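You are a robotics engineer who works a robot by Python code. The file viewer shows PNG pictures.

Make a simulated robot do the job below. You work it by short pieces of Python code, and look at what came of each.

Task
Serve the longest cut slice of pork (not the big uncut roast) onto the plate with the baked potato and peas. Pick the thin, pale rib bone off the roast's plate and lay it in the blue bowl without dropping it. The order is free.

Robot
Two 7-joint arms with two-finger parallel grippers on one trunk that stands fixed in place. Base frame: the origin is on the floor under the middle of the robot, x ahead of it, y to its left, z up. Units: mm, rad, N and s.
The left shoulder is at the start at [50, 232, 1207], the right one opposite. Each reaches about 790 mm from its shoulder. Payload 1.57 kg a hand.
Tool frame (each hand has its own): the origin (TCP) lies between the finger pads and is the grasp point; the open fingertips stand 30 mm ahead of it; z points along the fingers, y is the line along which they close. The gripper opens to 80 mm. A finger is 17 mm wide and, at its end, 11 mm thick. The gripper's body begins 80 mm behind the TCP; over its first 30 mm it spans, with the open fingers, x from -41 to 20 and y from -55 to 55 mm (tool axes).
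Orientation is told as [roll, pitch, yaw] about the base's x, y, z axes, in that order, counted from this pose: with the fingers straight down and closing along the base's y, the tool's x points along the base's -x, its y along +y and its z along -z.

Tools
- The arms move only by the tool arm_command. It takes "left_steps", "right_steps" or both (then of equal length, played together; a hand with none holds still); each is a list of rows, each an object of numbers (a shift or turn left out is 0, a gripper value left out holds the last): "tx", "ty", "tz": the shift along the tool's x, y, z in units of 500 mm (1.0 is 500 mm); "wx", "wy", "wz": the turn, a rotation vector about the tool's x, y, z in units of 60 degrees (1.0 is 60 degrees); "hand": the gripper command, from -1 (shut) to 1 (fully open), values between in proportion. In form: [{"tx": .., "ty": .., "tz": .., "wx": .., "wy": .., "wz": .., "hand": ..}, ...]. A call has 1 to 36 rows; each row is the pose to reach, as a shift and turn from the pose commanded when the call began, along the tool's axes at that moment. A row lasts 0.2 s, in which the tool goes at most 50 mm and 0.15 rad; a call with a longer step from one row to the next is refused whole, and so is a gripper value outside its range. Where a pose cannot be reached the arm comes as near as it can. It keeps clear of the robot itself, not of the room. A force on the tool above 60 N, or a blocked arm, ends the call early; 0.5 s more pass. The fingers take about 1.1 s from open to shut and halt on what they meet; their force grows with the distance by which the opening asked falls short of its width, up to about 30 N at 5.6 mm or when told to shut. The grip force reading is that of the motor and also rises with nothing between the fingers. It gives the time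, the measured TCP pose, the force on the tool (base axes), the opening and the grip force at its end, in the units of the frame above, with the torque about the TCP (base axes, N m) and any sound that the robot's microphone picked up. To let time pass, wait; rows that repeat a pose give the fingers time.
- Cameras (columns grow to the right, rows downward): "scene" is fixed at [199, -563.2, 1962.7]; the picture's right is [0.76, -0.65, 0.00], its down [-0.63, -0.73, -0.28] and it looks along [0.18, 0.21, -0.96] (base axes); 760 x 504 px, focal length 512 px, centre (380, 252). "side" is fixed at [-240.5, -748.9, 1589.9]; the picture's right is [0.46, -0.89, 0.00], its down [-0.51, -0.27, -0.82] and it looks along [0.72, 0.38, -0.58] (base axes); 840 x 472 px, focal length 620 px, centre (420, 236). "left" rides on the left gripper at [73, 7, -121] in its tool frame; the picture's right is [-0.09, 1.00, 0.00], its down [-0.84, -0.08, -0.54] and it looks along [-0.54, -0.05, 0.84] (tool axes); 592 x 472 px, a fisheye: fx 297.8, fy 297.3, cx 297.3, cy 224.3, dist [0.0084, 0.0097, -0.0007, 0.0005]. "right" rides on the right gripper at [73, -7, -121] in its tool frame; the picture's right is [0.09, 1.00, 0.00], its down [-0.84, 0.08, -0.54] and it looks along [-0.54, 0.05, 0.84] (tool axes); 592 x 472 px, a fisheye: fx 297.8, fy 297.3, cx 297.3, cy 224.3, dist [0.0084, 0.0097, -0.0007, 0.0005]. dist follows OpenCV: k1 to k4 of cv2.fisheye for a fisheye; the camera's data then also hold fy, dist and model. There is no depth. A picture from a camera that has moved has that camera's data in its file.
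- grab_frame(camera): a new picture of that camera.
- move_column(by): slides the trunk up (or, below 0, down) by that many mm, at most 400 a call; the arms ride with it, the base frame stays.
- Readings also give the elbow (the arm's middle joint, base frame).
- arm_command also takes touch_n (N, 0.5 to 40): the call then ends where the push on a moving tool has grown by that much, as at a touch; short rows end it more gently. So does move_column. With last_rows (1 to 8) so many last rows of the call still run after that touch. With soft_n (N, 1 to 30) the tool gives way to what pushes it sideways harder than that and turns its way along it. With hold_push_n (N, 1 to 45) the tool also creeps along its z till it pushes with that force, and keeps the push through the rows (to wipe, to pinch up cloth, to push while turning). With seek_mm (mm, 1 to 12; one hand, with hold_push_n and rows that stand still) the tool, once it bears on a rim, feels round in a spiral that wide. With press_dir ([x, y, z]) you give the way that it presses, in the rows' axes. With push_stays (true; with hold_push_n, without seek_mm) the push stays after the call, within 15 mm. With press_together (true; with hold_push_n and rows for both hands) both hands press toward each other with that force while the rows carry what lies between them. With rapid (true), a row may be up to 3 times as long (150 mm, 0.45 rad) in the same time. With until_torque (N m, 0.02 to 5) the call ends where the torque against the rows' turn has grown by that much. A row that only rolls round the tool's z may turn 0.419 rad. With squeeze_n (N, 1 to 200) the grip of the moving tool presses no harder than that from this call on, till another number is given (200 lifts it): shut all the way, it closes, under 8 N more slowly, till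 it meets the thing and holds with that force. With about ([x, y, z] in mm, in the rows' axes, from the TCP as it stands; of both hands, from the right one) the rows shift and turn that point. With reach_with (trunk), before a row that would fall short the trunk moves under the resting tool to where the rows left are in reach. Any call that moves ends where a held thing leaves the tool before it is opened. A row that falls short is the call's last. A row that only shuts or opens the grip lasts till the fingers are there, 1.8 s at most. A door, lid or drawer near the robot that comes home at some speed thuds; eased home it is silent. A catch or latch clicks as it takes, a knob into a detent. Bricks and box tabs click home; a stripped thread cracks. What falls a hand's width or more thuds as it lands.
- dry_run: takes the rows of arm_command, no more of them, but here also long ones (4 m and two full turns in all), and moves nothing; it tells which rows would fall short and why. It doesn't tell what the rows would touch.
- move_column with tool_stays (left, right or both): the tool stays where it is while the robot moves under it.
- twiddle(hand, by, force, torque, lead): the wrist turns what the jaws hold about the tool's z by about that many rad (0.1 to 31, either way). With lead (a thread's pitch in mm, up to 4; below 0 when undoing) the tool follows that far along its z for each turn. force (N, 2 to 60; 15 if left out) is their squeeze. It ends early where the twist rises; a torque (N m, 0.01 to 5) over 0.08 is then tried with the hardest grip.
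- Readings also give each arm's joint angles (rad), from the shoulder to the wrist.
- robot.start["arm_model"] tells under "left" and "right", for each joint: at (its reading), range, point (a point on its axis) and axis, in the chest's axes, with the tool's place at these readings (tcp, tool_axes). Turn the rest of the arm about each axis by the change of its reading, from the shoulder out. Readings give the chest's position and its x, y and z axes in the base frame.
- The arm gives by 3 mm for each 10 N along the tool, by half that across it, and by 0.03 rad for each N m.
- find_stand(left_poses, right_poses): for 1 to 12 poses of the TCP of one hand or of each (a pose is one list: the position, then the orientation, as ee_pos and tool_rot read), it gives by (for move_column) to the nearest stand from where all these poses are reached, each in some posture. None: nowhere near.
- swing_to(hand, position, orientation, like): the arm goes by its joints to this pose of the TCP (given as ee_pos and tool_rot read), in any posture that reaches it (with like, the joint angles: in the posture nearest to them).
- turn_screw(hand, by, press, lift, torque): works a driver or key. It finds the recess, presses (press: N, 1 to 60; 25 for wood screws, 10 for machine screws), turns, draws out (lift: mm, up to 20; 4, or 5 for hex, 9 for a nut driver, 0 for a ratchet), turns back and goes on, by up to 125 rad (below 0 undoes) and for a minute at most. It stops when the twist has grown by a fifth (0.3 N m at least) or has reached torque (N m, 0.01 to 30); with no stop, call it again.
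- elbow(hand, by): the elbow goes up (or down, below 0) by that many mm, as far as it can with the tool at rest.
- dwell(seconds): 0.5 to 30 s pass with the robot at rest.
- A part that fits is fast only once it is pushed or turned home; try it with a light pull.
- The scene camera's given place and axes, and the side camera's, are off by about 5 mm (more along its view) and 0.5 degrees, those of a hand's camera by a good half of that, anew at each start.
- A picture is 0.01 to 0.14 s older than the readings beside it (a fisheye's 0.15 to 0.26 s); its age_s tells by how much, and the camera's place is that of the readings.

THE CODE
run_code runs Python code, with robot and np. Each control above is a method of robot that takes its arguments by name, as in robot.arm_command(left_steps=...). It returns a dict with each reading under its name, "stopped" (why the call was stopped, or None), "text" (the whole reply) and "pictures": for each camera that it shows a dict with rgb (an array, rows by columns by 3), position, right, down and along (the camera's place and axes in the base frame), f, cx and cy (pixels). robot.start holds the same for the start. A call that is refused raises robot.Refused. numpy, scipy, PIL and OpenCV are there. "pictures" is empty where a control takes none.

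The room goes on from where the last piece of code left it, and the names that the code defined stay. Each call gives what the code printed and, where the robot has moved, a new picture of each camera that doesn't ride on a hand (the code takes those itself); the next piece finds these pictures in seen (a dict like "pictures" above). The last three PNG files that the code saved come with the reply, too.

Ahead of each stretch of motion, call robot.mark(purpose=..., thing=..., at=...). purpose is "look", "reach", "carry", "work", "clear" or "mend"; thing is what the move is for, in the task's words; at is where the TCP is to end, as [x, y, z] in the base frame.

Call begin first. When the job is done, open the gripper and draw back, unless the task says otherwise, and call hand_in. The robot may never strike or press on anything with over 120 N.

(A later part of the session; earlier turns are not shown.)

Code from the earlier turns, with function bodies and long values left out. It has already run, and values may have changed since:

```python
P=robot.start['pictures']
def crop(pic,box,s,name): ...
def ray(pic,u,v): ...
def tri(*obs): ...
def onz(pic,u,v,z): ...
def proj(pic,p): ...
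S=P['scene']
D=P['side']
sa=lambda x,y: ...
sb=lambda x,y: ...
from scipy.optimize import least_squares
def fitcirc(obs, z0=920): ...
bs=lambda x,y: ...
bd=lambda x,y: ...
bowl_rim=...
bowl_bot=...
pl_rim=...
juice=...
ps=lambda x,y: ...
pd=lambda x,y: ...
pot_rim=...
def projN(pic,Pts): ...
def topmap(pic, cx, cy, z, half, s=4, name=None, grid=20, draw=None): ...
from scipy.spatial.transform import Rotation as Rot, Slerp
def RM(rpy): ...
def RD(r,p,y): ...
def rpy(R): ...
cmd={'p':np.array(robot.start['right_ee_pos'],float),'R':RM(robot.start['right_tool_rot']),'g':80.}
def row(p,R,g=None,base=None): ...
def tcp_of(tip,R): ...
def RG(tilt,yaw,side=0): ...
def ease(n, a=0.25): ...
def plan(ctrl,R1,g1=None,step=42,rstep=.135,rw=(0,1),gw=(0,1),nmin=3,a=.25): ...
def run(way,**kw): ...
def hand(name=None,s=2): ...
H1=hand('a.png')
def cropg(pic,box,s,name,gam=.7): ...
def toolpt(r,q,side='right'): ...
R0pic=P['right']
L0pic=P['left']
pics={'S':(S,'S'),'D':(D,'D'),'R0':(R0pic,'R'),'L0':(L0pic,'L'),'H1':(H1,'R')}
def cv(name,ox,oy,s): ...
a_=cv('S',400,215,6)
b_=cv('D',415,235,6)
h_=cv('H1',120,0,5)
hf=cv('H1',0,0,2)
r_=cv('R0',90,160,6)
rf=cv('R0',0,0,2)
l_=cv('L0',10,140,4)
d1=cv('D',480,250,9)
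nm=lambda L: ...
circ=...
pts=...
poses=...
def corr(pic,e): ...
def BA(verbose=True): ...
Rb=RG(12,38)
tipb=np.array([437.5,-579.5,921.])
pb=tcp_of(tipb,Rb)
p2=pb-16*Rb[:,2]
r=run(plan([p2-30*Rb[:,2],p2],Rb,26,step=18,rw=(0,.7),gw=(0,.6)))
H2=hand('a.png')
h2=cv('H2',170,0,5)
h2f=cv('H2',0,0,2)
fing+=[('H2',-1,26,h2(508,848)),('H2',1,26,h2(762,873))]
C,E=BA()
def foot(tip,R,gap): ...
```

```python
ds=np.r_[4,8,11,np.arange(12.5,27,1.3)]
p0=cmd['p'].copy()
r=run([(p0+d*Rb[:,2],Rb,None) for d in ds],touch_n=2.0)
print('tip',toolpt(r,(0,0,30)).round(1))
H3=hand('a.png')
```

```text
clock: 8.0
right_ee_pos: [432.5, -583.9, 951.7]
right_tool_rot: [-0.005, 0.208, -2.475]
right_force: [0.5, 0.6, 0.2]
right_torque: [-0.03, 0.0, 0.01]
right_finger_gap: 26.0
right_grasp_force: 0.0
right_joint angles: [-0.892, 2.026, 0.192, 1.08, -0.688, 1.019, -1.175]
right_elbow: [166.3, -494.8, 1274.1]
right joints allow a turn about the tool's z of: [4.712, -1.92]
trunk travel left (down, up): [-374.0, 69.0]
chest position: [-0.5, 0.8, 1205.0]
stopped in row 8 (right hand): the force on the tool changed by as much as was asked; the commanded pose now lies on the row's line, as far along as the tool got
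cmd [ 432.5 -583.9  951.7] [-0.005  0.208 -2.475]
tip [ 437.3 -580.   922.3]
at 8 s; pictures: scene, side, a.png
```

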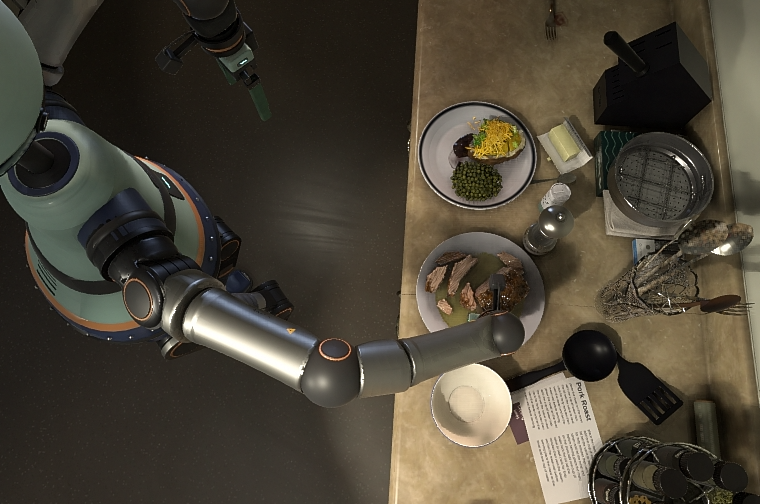

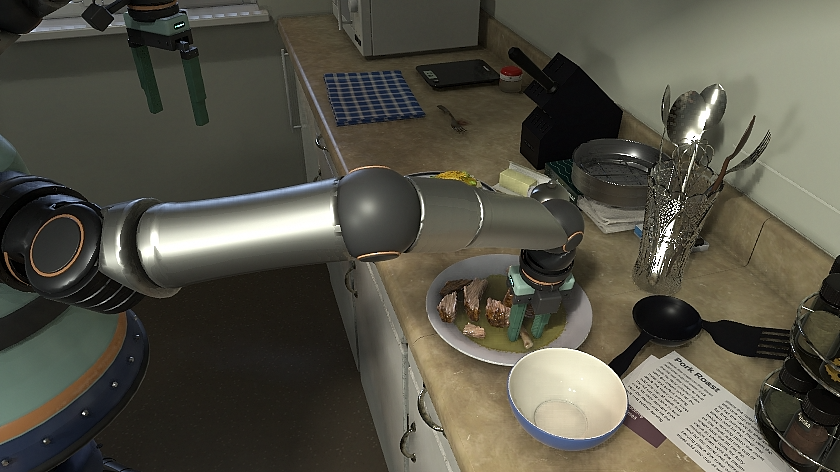

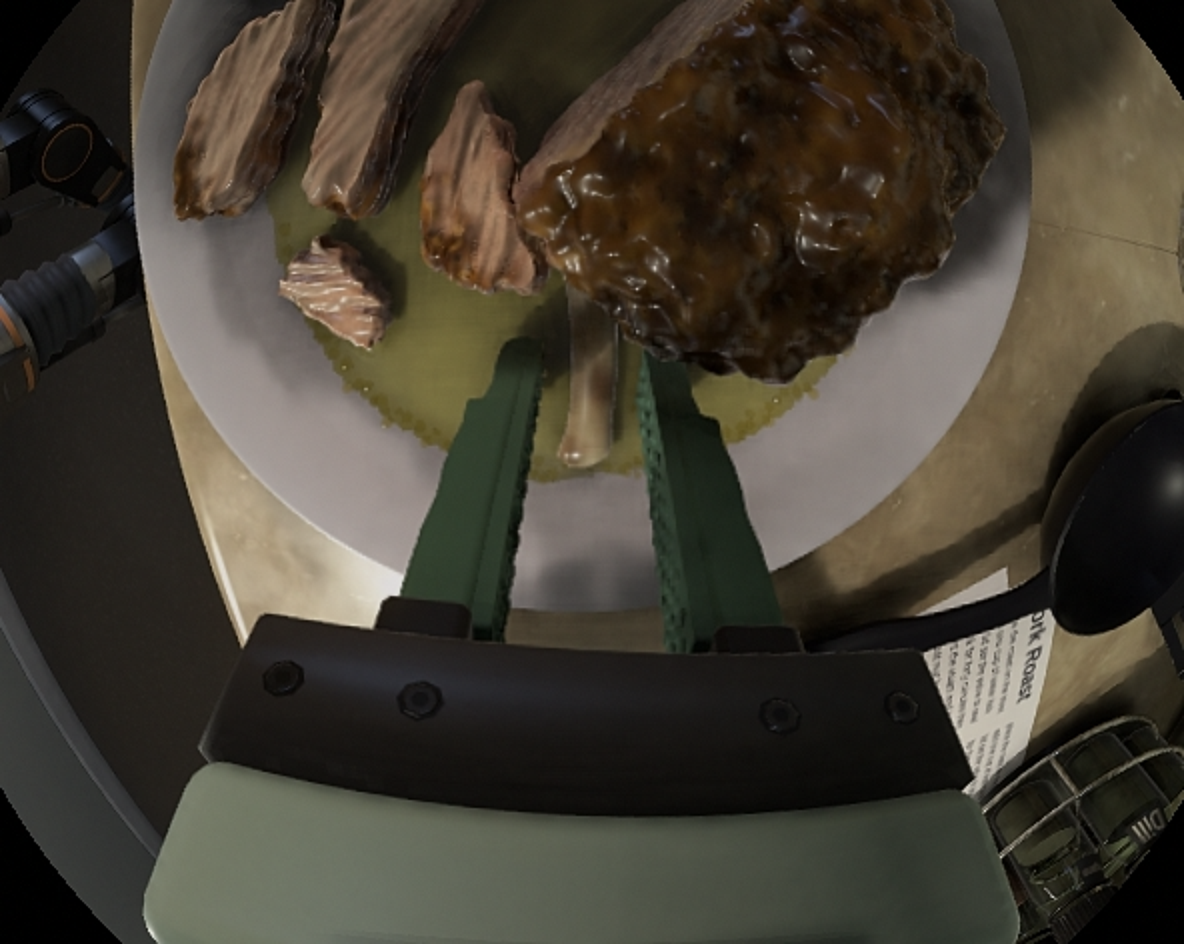

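```python
robot.mark(purpose='reach',thing='rib bone',at=[float(x) for x in cmd['p']])
r=run([(cmd['p'],cmd['R'],0.)],squeeze_n=14)
H4=hand('a.png')
cropg(H4,(190,80,410,280),5,'b.png')
```

```text
clock: 9.9
right_ee_pos: [432.5, -583.8, 951.7]
right_tool_rot: [-0.003, 0.208, -2.48]
right_force: [1.0, 0.8, -0.4]
right_mean force: [0.23, -0.17, 0.21]
right_torque: [0.01, -0.01, 0.03]
right_finger_gap: 12.5
right_grasp_force: 10.5
right_joint angles: [-0.888, 2.026, 0.188, 1.082, -0.689, 1.016, -1.168]
right_elbow: [167.0, -495.2, 1275.2]
right joints allow a turn about the tool's z of: [4.712, -1.92]
trunk travel left (down, up): [-374.0, 69.0]
chest position: [-0.4, 0.7, 1205.0]
cmd [ 432.5 -583.9  951.7] [-0.005  0.208 -2.475]
at 10 s; pictures: scene, side, a.png, b.png
```

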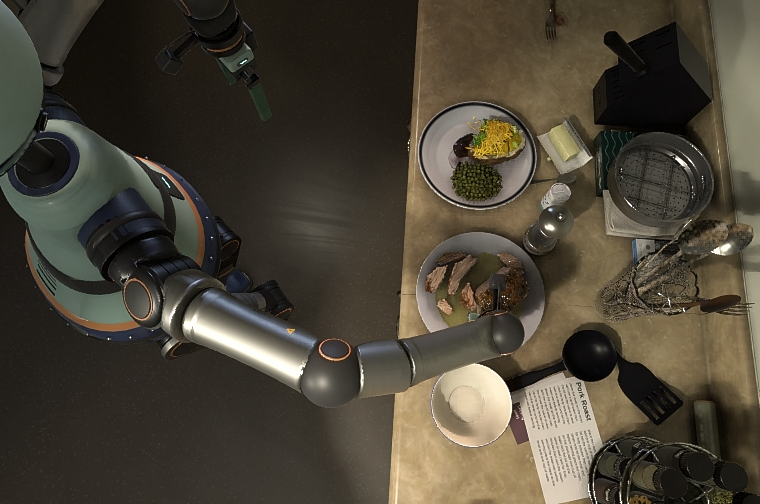

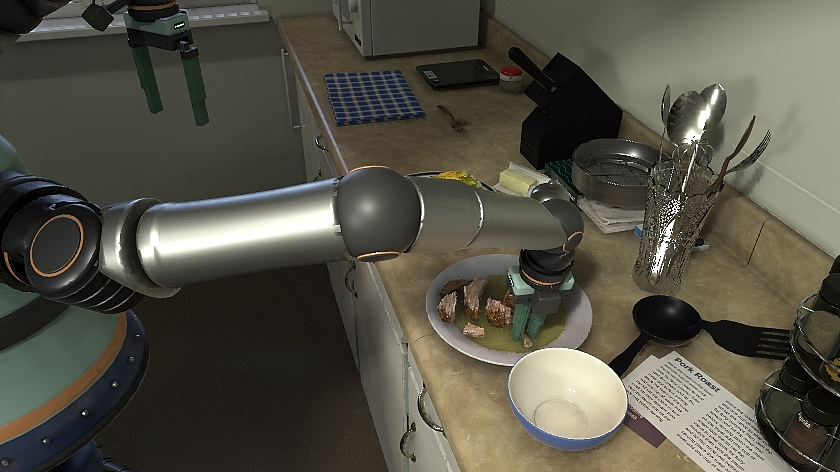

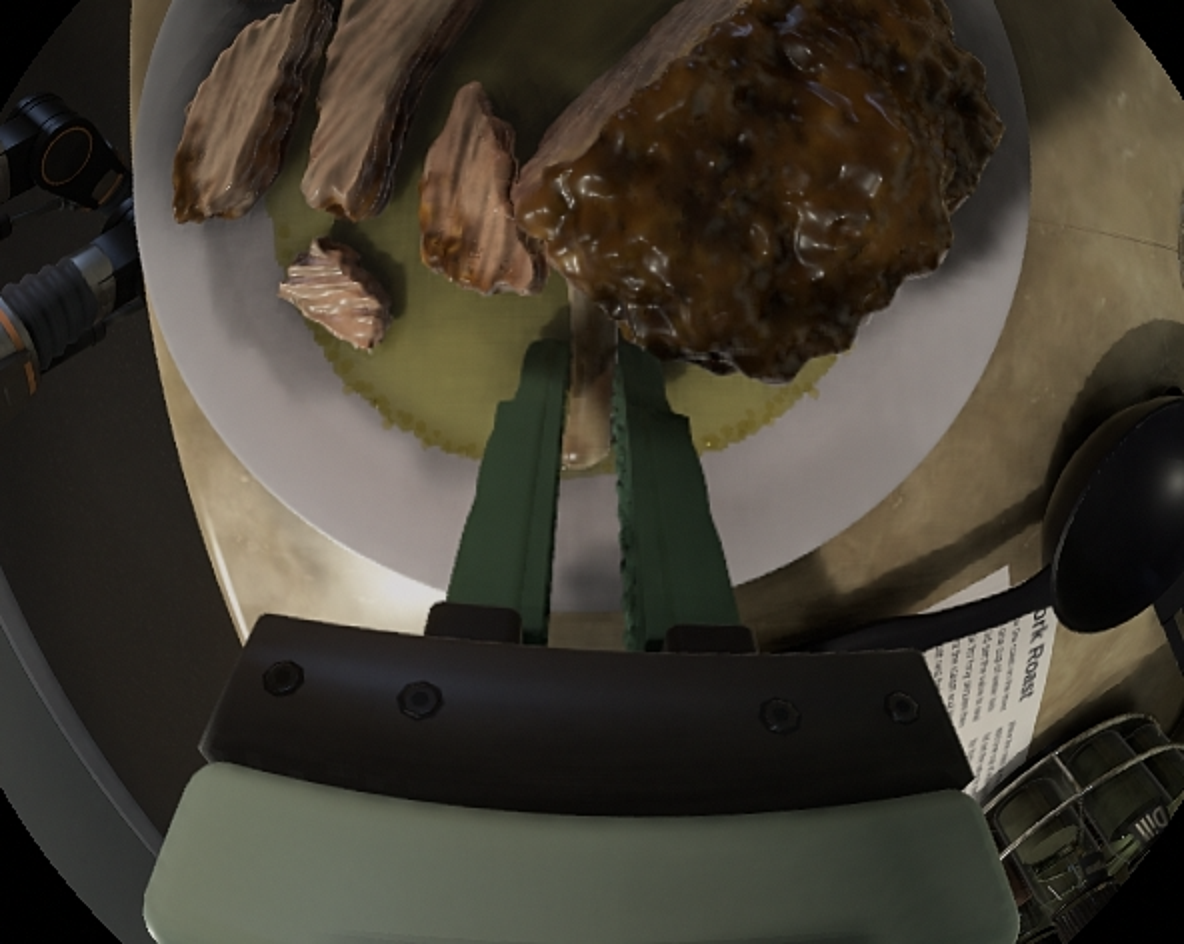

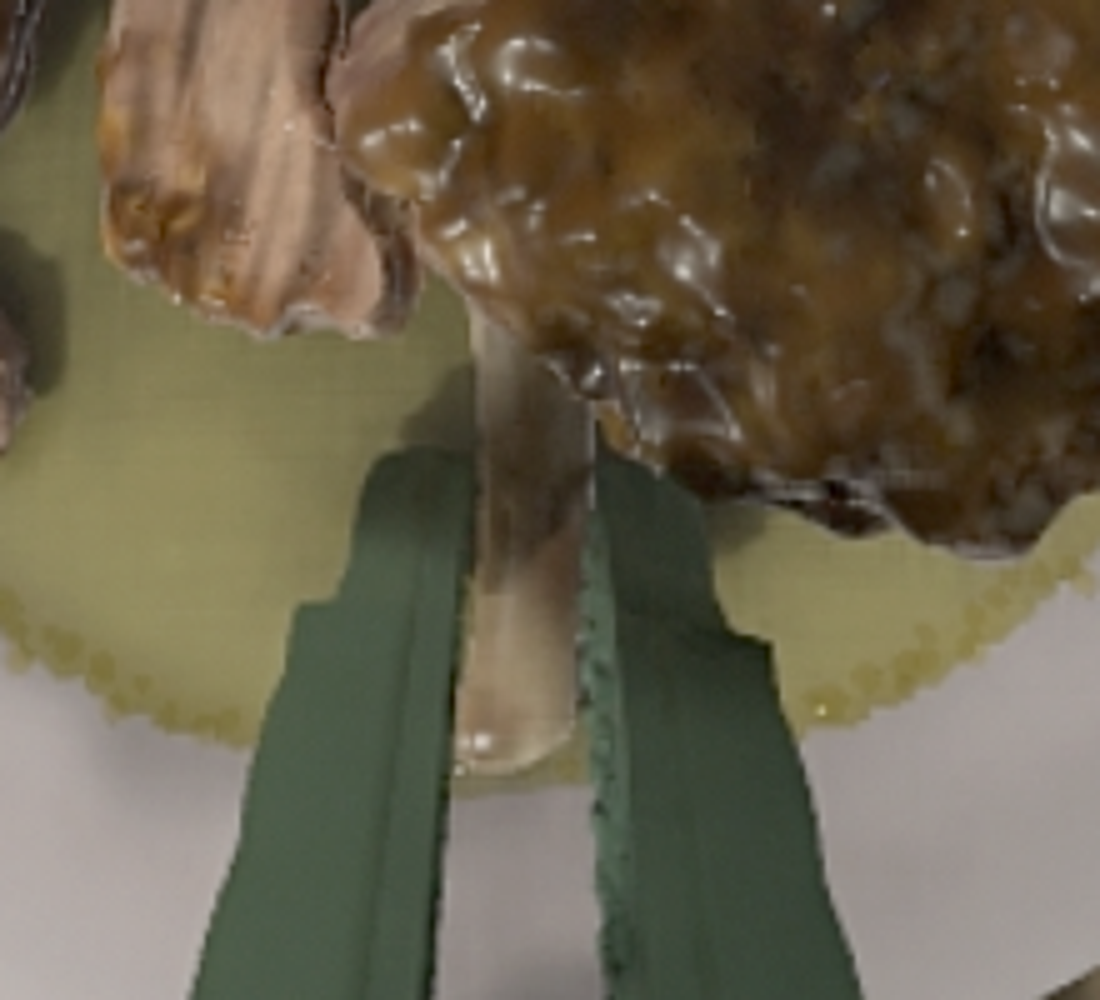

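```python
ax=np.array([np.cos(np.radians(38)),np.sin(np.radians(38)),0]);up=np.array([0,0,1.])
p0=cmd['p'].copy()
robot.mark(purpose='carry',thing='rib bone',at=[304.,-683.,951.])
r=run(plan([p0-14*ax+6*up,p0-26*ax+14*up,p0-30*ax+70*up],Rb,None,step=12,a=.35))
H5=hand('a.png')
cropg(H5,(190,60,410,260),5,'b.png')
cropg(r['pictures']['side'],(460,250,580,370),8,'c.png')
```

```text
clock: 12.8
right_ee_pos: [409.3, -603.1, 1021.6]
right_tool_rot: [0.004, 0.21, -2.479]
right_force: [0.4, -0.5, 1.1]
right_torque: [0.01, 0.03, 0.01]
right_finger_gap: 12.4
right_grasp_force: 14.6
right_joint angles: [-0.536, 1.986, 0.033, 1.115, -0.796, 1.189, -1.145]
right_elbow: [126.4, -500.4, 1300.6]
right joints allow a turn about the tool's z of: [4.712, -1.92]
trunk travel left (down, up): [-374.0, 69.0]
chest position: [-0.4, 0.7, 1205.0]
cmd [ 408.9 -602.4 1021.7] [ 0.     0.209 -2.478]
Traceback (most recent call last):
  File "code14", line 8, in <module>
    cropg(r['pictures']['side'],(460,250,580,370),8,'c.png')
          ~~~~~~~~~~~~~^^^^^^^^
KeyError: 'side'
at 13 s; pictures: scene, side, a.png, b.png
```

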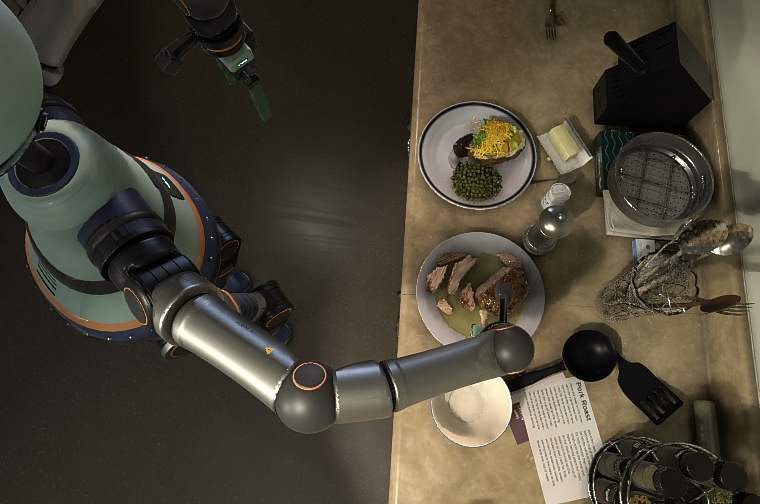

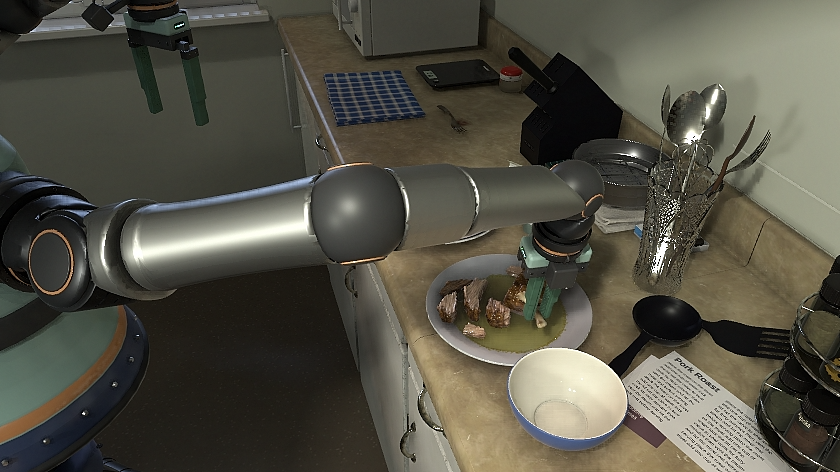

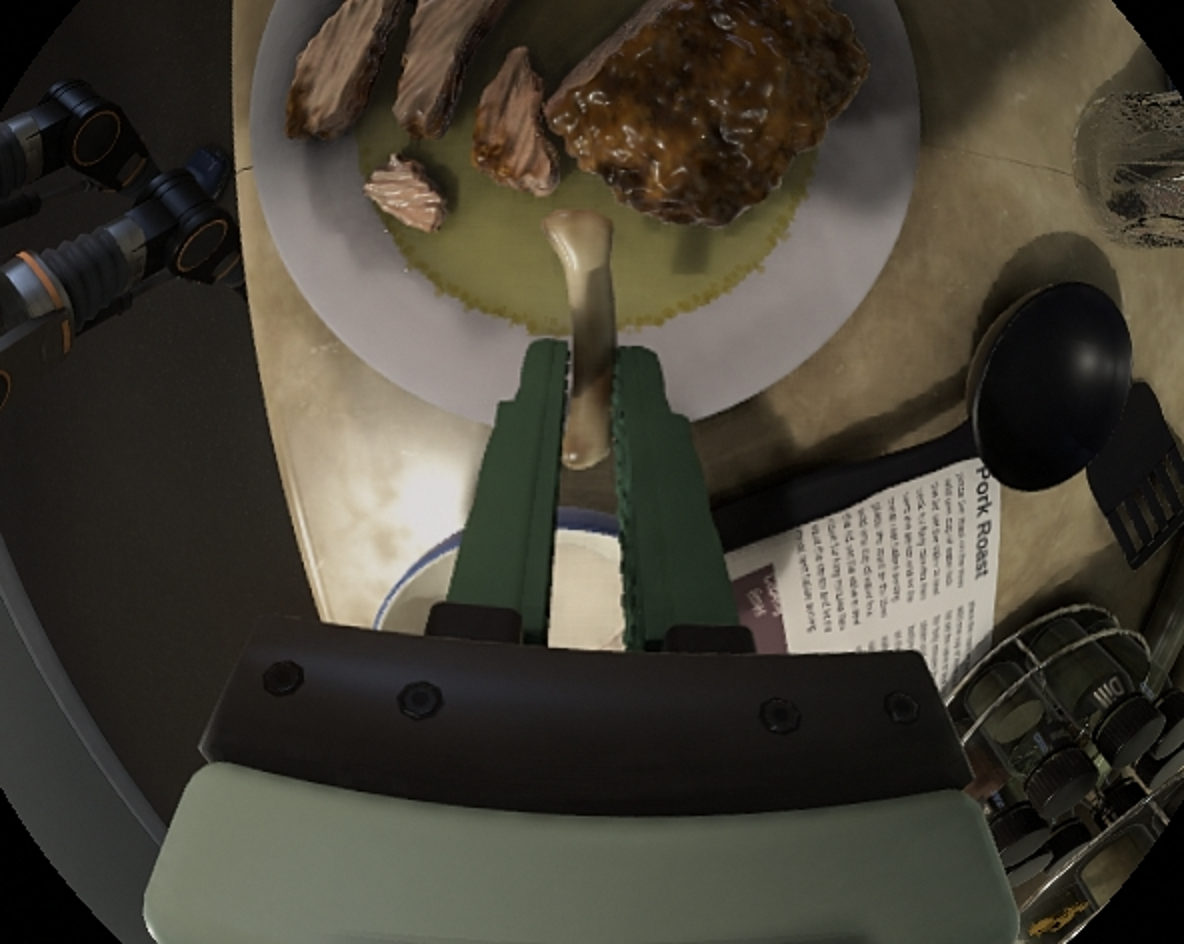

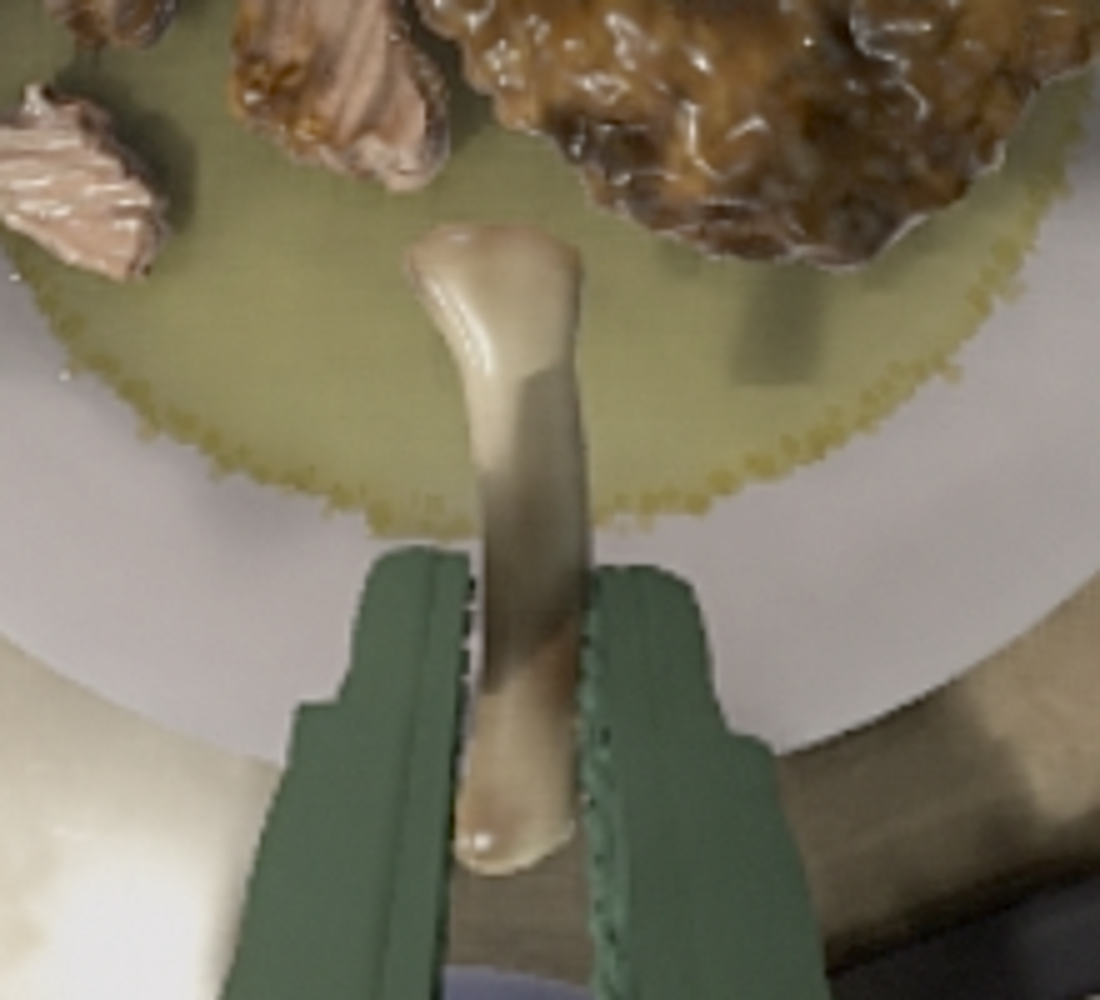

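```python
H5c=corr(H5,E['R']);tip=toolpt(r,(0,0,30))
e1=onz(H5c,190+495/5-.5,60+228/5-.5,tip[2]+3);e2=onz(H5c,190+505/5-.5,60+873/5-.5,tip[2]+3)
print('tip',tip.round(1),e1.round(1),e2.round(1),np.linalg.norm(e1-e2).round(1))
off=(e1+e2)/2-tip;off[2]=0;print(off)
tipw=np.array([309.5,-678.,921.])-off;pw=tcp_of(tipw,Rb)
robot.mark(purpose='carry',thing='rib bone',at=[float(x) for x in pw])
p0=cmd['p'].copy();p3=pw+18*up
way=plan([p0-25*ax+32*up,p3+135*up+10*ax,p3+95*up,p3],Rb,None,step=24,a=.3)
for p,_,_ in way:
    t=p+30*Rb[:,2];print((t).round(0),[ (np.linalg.norm((t+e-tip)[:2]-[310,-678])).round(0) for e in(e1,e2)])
```

```text
tip [ 414.3 -599.3  992.3] [ 444.1 -564.7  995.3] [ 391.3 -614.9  995.3] 72.8
[3.42937297 9.53427763 0.        ]
[ 413. -599.  994.] [np.float64(174.0), np.float64(102.0)]
[ 409. -603.  999.] [np.float64(169.0), np.float64(97.0)]
[ 400. -610. 1009.] [np.float64(157.0), np.float64(85.0)]
[ 386. -621. 1020.] [np.float64(139.0), np.float64(67.0)]
[ 370. -635. 1030.] [np.float64(119.0), np.float64(46.0)]
[ 353. -649. 1037.] [np.float64(97.0), np.float64(24.0)]
[ 335. -663. 1038.] [np.float64(74.0), np.float64(2.0)]
[ 320. -676. 1027.] [np.float64(54.0), np.float64(19.0)]
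[ 311. -683. 1007.] [np.float64(43.0), np.float64(30.0)]
[ 308. -686.  985.] [np.float64(38.0), np.float64(35.0)]
[ 306. -687.  964.] [np.float64(36.0), np.float64(36.0)]
[ 306. -688.  948.] [np.float64(36.0), np.float64(37.0)]
[ 306. -688.  941.] [np.float64(36.0), np.float64(37.0)]
[ 306. -688.  939.] [np.float64(36.0), np.float64(37.0)]
at 13 s; pictures: none, as the robot has not moved
```

```python
way=plan([p0-25*ax+20*up,p3+100*up+10*ax,p3+80*up,p3],Rb,None,step=26,a=.3)
print([ (p+30*Rb[:,2]).round(0).tolist() for p,_,_ in way])
r=run(way)
H6=hand('a.png');poses['H6']=(np.array(r['right_ee_pos']),RM(r['right_tool_rot']))
cropg(robot.grab_frame(camera='side')['pictures']['side'],(490,310,650,470),6,'c.png')
```

```text
[[412.0, -600.0, 994.0], [404.0, -607.0, 1000.0], [388.0, -620.0, 1008.0], [369.0, -636.0, 1015.0], [349.0, -652.0, 1019.0], [329.0, -668.0, 1016.0], [314.0, -681.0, 1001.0], [308.0, -686.0, 976.0], [306.0, -687.0, 954.0], [306.0, -688.0, 942.0], [306.0, -688.0, 939.0]]
clock: 15.3
right_ee_pos: [302.1, -691.8, 970.7]
right_tool_rot: [0.004, 0.208, -2.479]
right_force: [-0.2, -0.9, -0.5]
right_torque: [0.01, 0.01, 0.01]
right_finger_gap: 12.4
right_grasp_force: 14.8
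right_joint angles: [0.014, 1.733, -0.473, 0.96, -0.949, 1.264, -1.429]
right_elbow: [64.7, -525.3, 1246.3]
right joints allow a turn about the tool's z of: [5.061, -1.571]
trunk travel left (down, up): [-374.0, 69.0]
chest position: [-0.4, 0.7, 1205.0]
cmd [ 301.2 -691.4  968.3] [ 0.     0.209 -2.478]
at 15 s; pictures: scene, side, a.png, c.png
```

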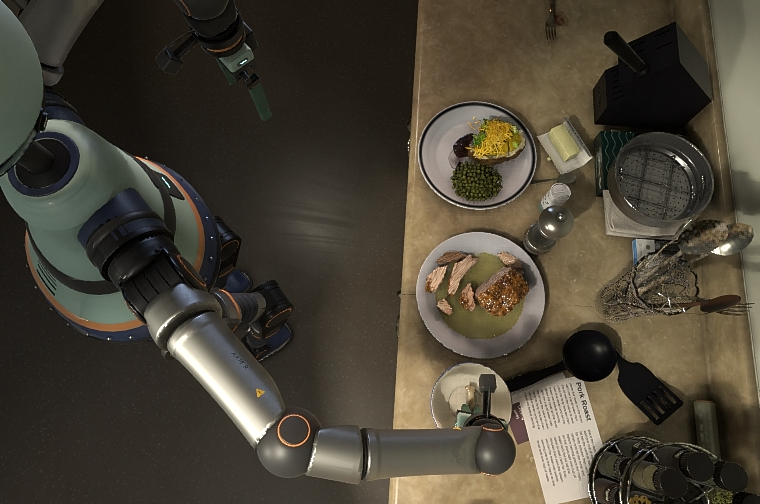

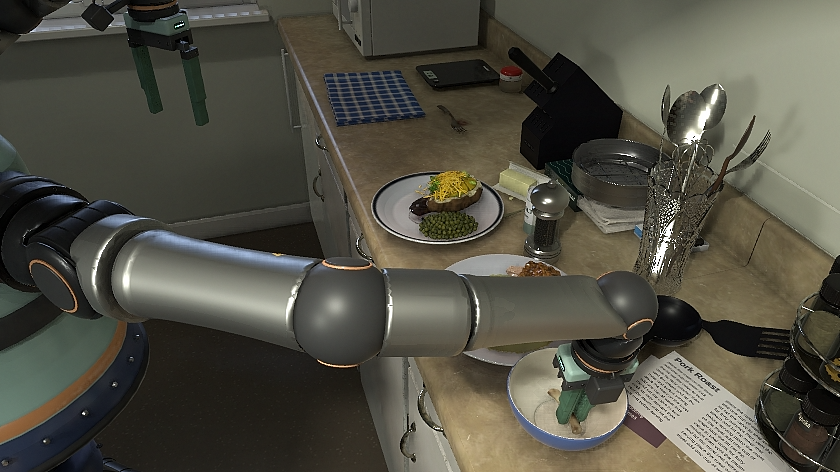

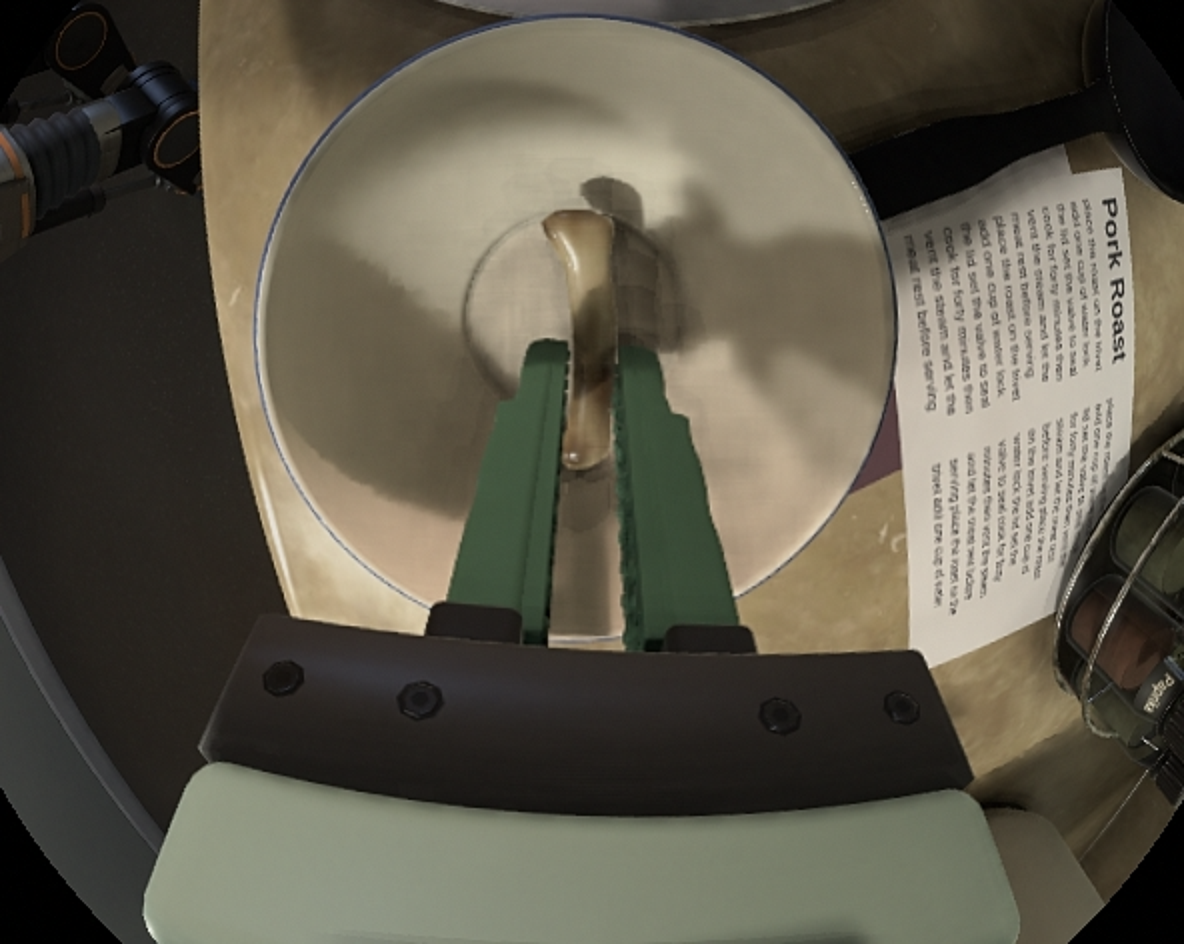

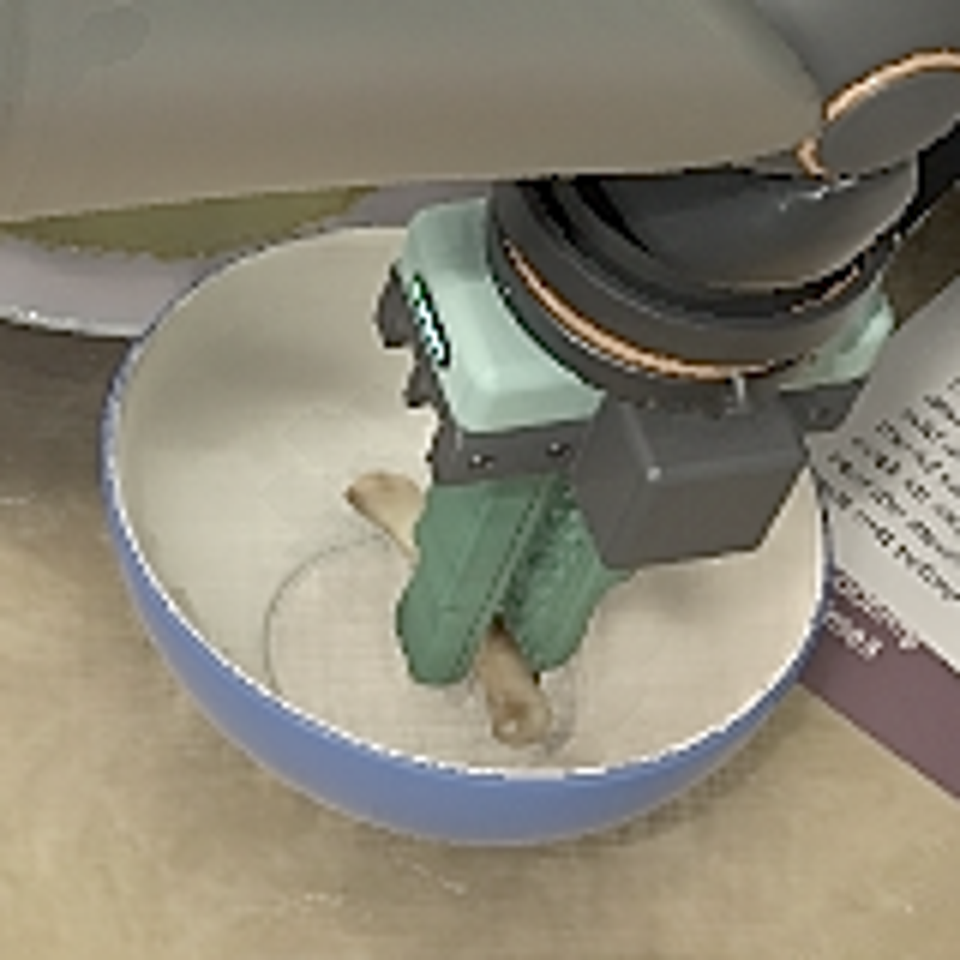

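```python
pics['H6']=(H6,'R');h6=cv('H6',0,0,2)
circ['bowl']+=[h6(*p) for p in [(580,15),(255,340),(898,320),(350,112),(800,104),(340,540),(830,515)]]
circ['bowlbot']+=[h6(*p) for p in [(466,315),(495,242),(680,290),(500,388)]]
C,E=BA()
```

```text
rms 1.02 max 5.8
S [0.3 1.3 2.8] [-0.37 -0.42  0.34]
D [ 4.9 -2.  -5.7] [-0.31  0.22  0.28]
R [1.1 1.6 2.1] [-0.04  0.15  0.01]
L [-0.3  2.2  2.1] [-0.07  0.04 -0.15]
finger [ 8.3  1.1 30.1]
plate [ 479.8 -538.   931.9  131.5] [0.8 0.7 2.4 0.4]
juice [ 479.1 -537.6  921.    96.3] [0.8 0.7 2.5 0.4]
bowl [ 310.5 -677.5  979.3   74.3] [0.7 0.7 2.4 0.4]
bowlbot [ 310.7 -677.   916.9   34.6] [0.9 0.7 2.9 0.4]
pot [ 691.2 -308.5  932.7  130.9] [2.1 1.4 3.1 0.6]
spot [ 437.7 -583.4  924.1] [1.  0.9 3. ]
lefttip [ 467.9 -451.7  932.1] [1.2 1.2 3. ]
darktip [ 455.4 -429.3  931.2] [1.2 1.2 2.9]
smallc [ 397.  -497.   923.3] [1.  1.  2.9]
chunktip [ 474.6 -507.   935.4] [1.  1.1 3.2]
corner [ 483.4 -459.8  935.4] [1.3 1.4 3.4]
tip1 [ 518.2 -465.2  930.2] [2.4 1.4 3.7]
tip2 [ 525.8 -482.3  925.9] [2.3 1.3 3.6]
cheese [ 752.7 -237.7  921.8] [3.4 2.  4.1]
crumb [ 810.8 -419.2  911.6] [4.7 2.5 5.3]
boneend [ 419.7 -594.8  922.2] [1.  0.9 2.7]
smallb [ 403.6 -529.5  928.7] [ 5.9  2.8 19. ]
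slicenear [ 424.6 -499.5  908.9] [ 4.7  7.1 26.1]
chunkspot [ 440.4 -529.6  950.8] [ 4.   5.  31.4]
seam [ 379.2 -453.   933.2] [1.3 1.6 3.6]
leftbot [ 396.8 -461.5  935.6] [ 4.   5.8 11.3]
at 15 s; pictures: none, as the robot has not moved
```

```python
p0=cmd['p'].copy()
ds=np.r_[4,8,11,13,np.arange(14.5,28,1.2)]
r=run([(p0-d*up+np.array([0,.8,0])*min(1,d/10),Rb,None) for d in ds],touch_n=2.0)
print('tip',toolpt(r,(0,0,30)).round(1))
H7=hand('a.png')
cropg(robot.grab_frame(camera='side')['pictures']['side'],(490,310,650,470),6,'c.png')
```

```text
clock: 17.3
right_ee_pos: [301.9, -690.5, 954.8]
right_tool_rot: [0.004, 0.208, -2.479]
right_force: [0.1, 0.6, 0.9]
right_torque: [0.02, 0.0, -0.02]
right_finger_gap: 12.4
right_grasp_force: 14.2
right_joint angles: [-0.002, 1.695, -0.449, 0.958, -0.983, 1.244, -1.422]
right_elbow: [68.5, -526.1, 1235.3]
right joints allow a turn about the tool's z of: [5.061, -1.571]
trunk travel left (down, up): [-374.0, 69.0]
chest position: [-0.4, 0.8, 1205.0]
stopped in row 8 (right hand): the force on the tool changed by as much as was asked; the commanded pose now lies on the row's line, as far along as the tool got
cmd [ 301.9 -690.5  954.8] [ 0.004  0.208 -2.479]
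tip [ 306.9 -686.8  925.4]
at 17 s; pictures: scene, side, a.png, c.png
```

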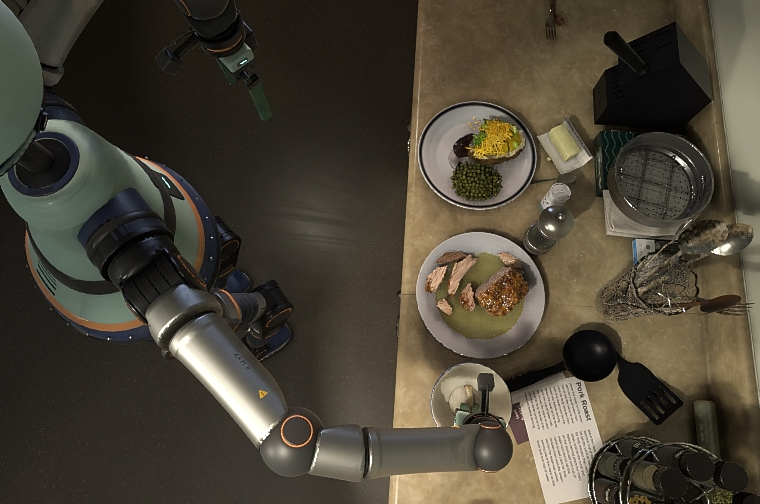

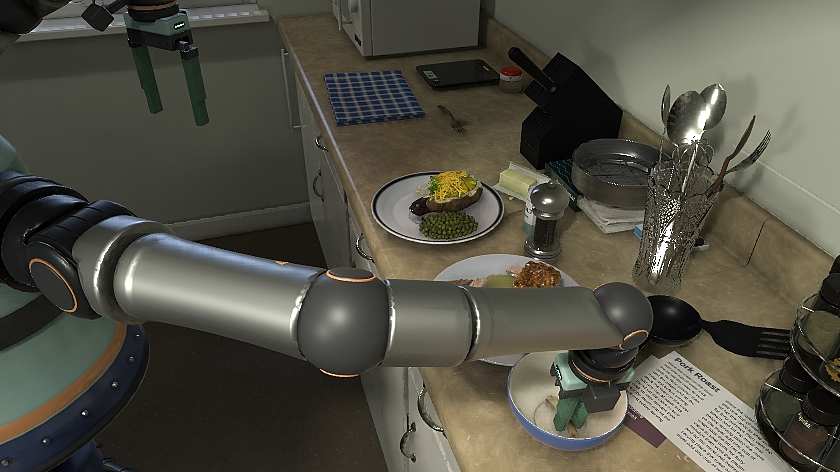

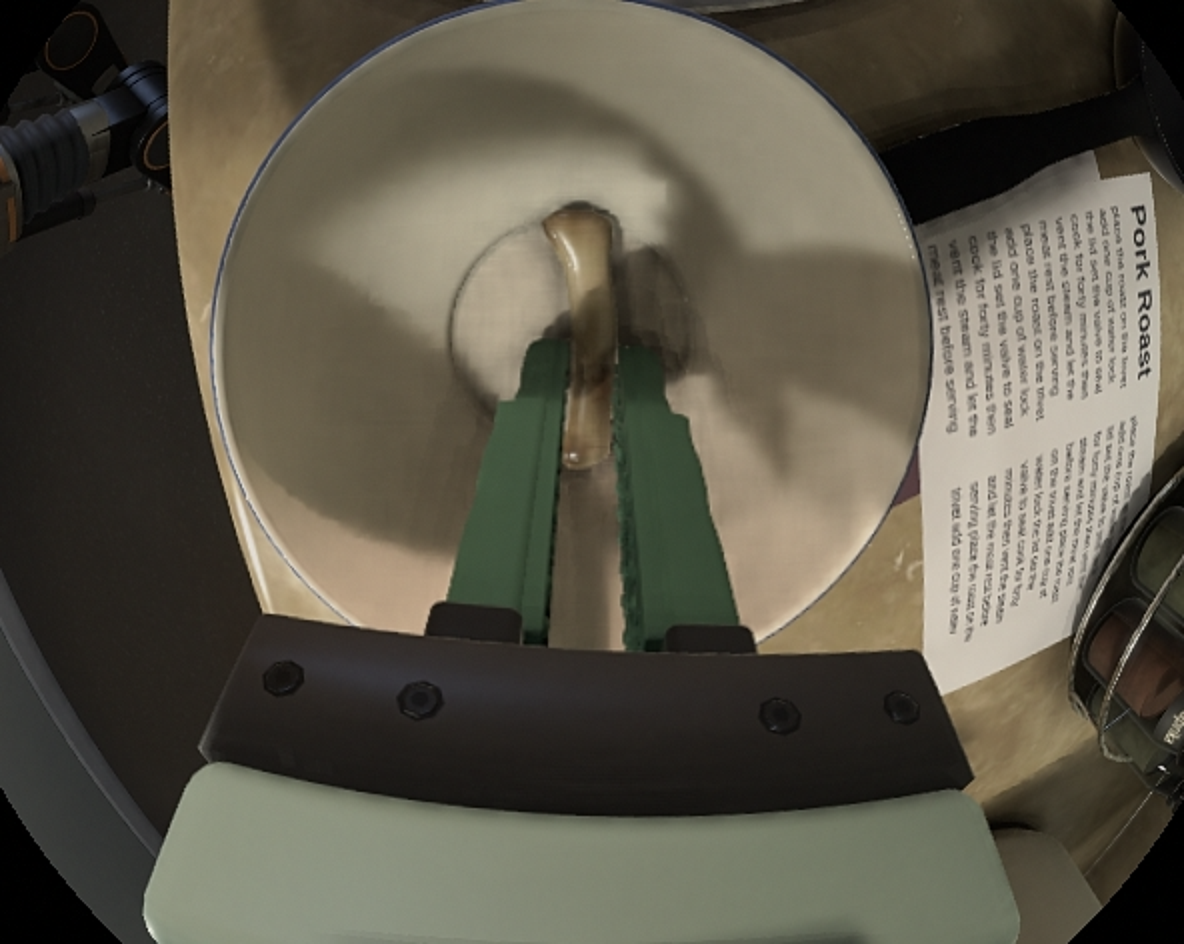

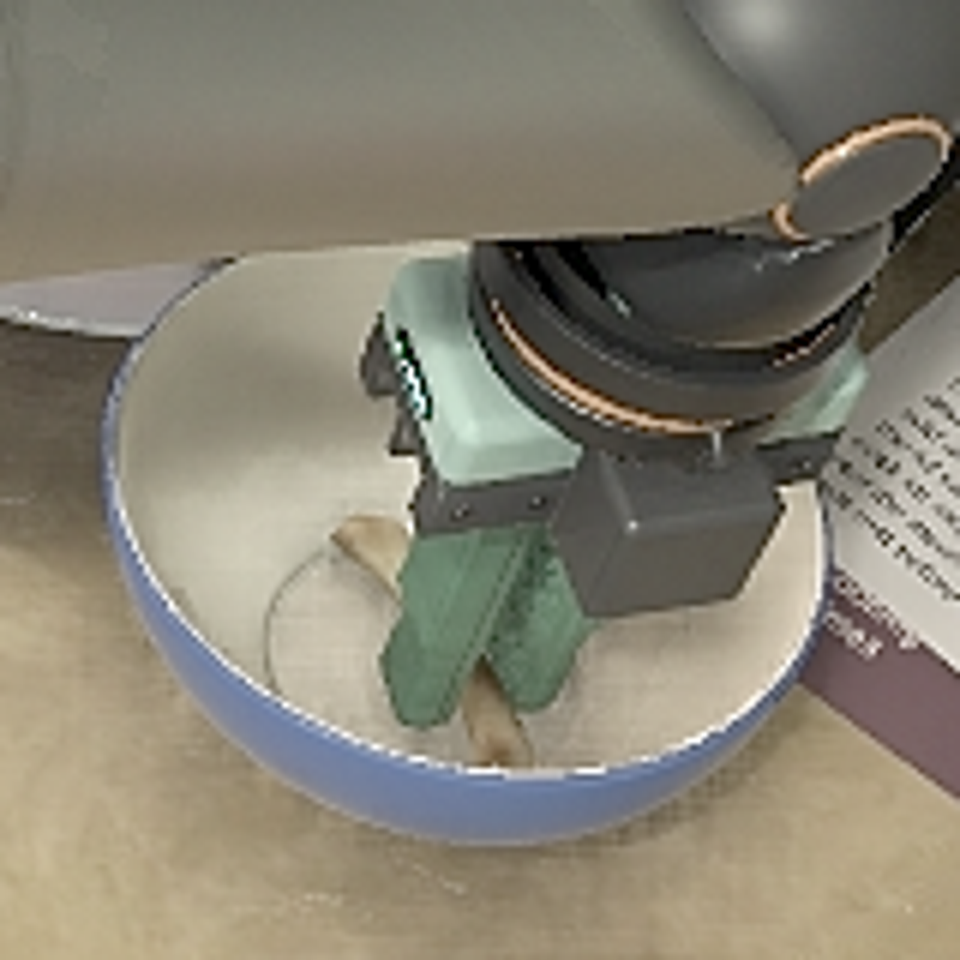

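```python
Sn=robot.grab_frame(camera='scene')['pictures']['scene'];Snc=corr(Sn,E['S'])
Rs=RG(12,20);tips=np.array([472.,-478.,925.])
topmap(Snc,470,-478,935,70,7,'a.png',grid=10,draw=foot(tips,Rs,32))
topmap(C['H1'],470,-478,935,70,7,'b.png',grid=10,draw=foot(tips,Rs,32))
topmap(Snc,690,-300,923,140,3.5,'c.png',grid=20)
```

```text
at 17 s; pictures: a.png, b.png, c.png
```

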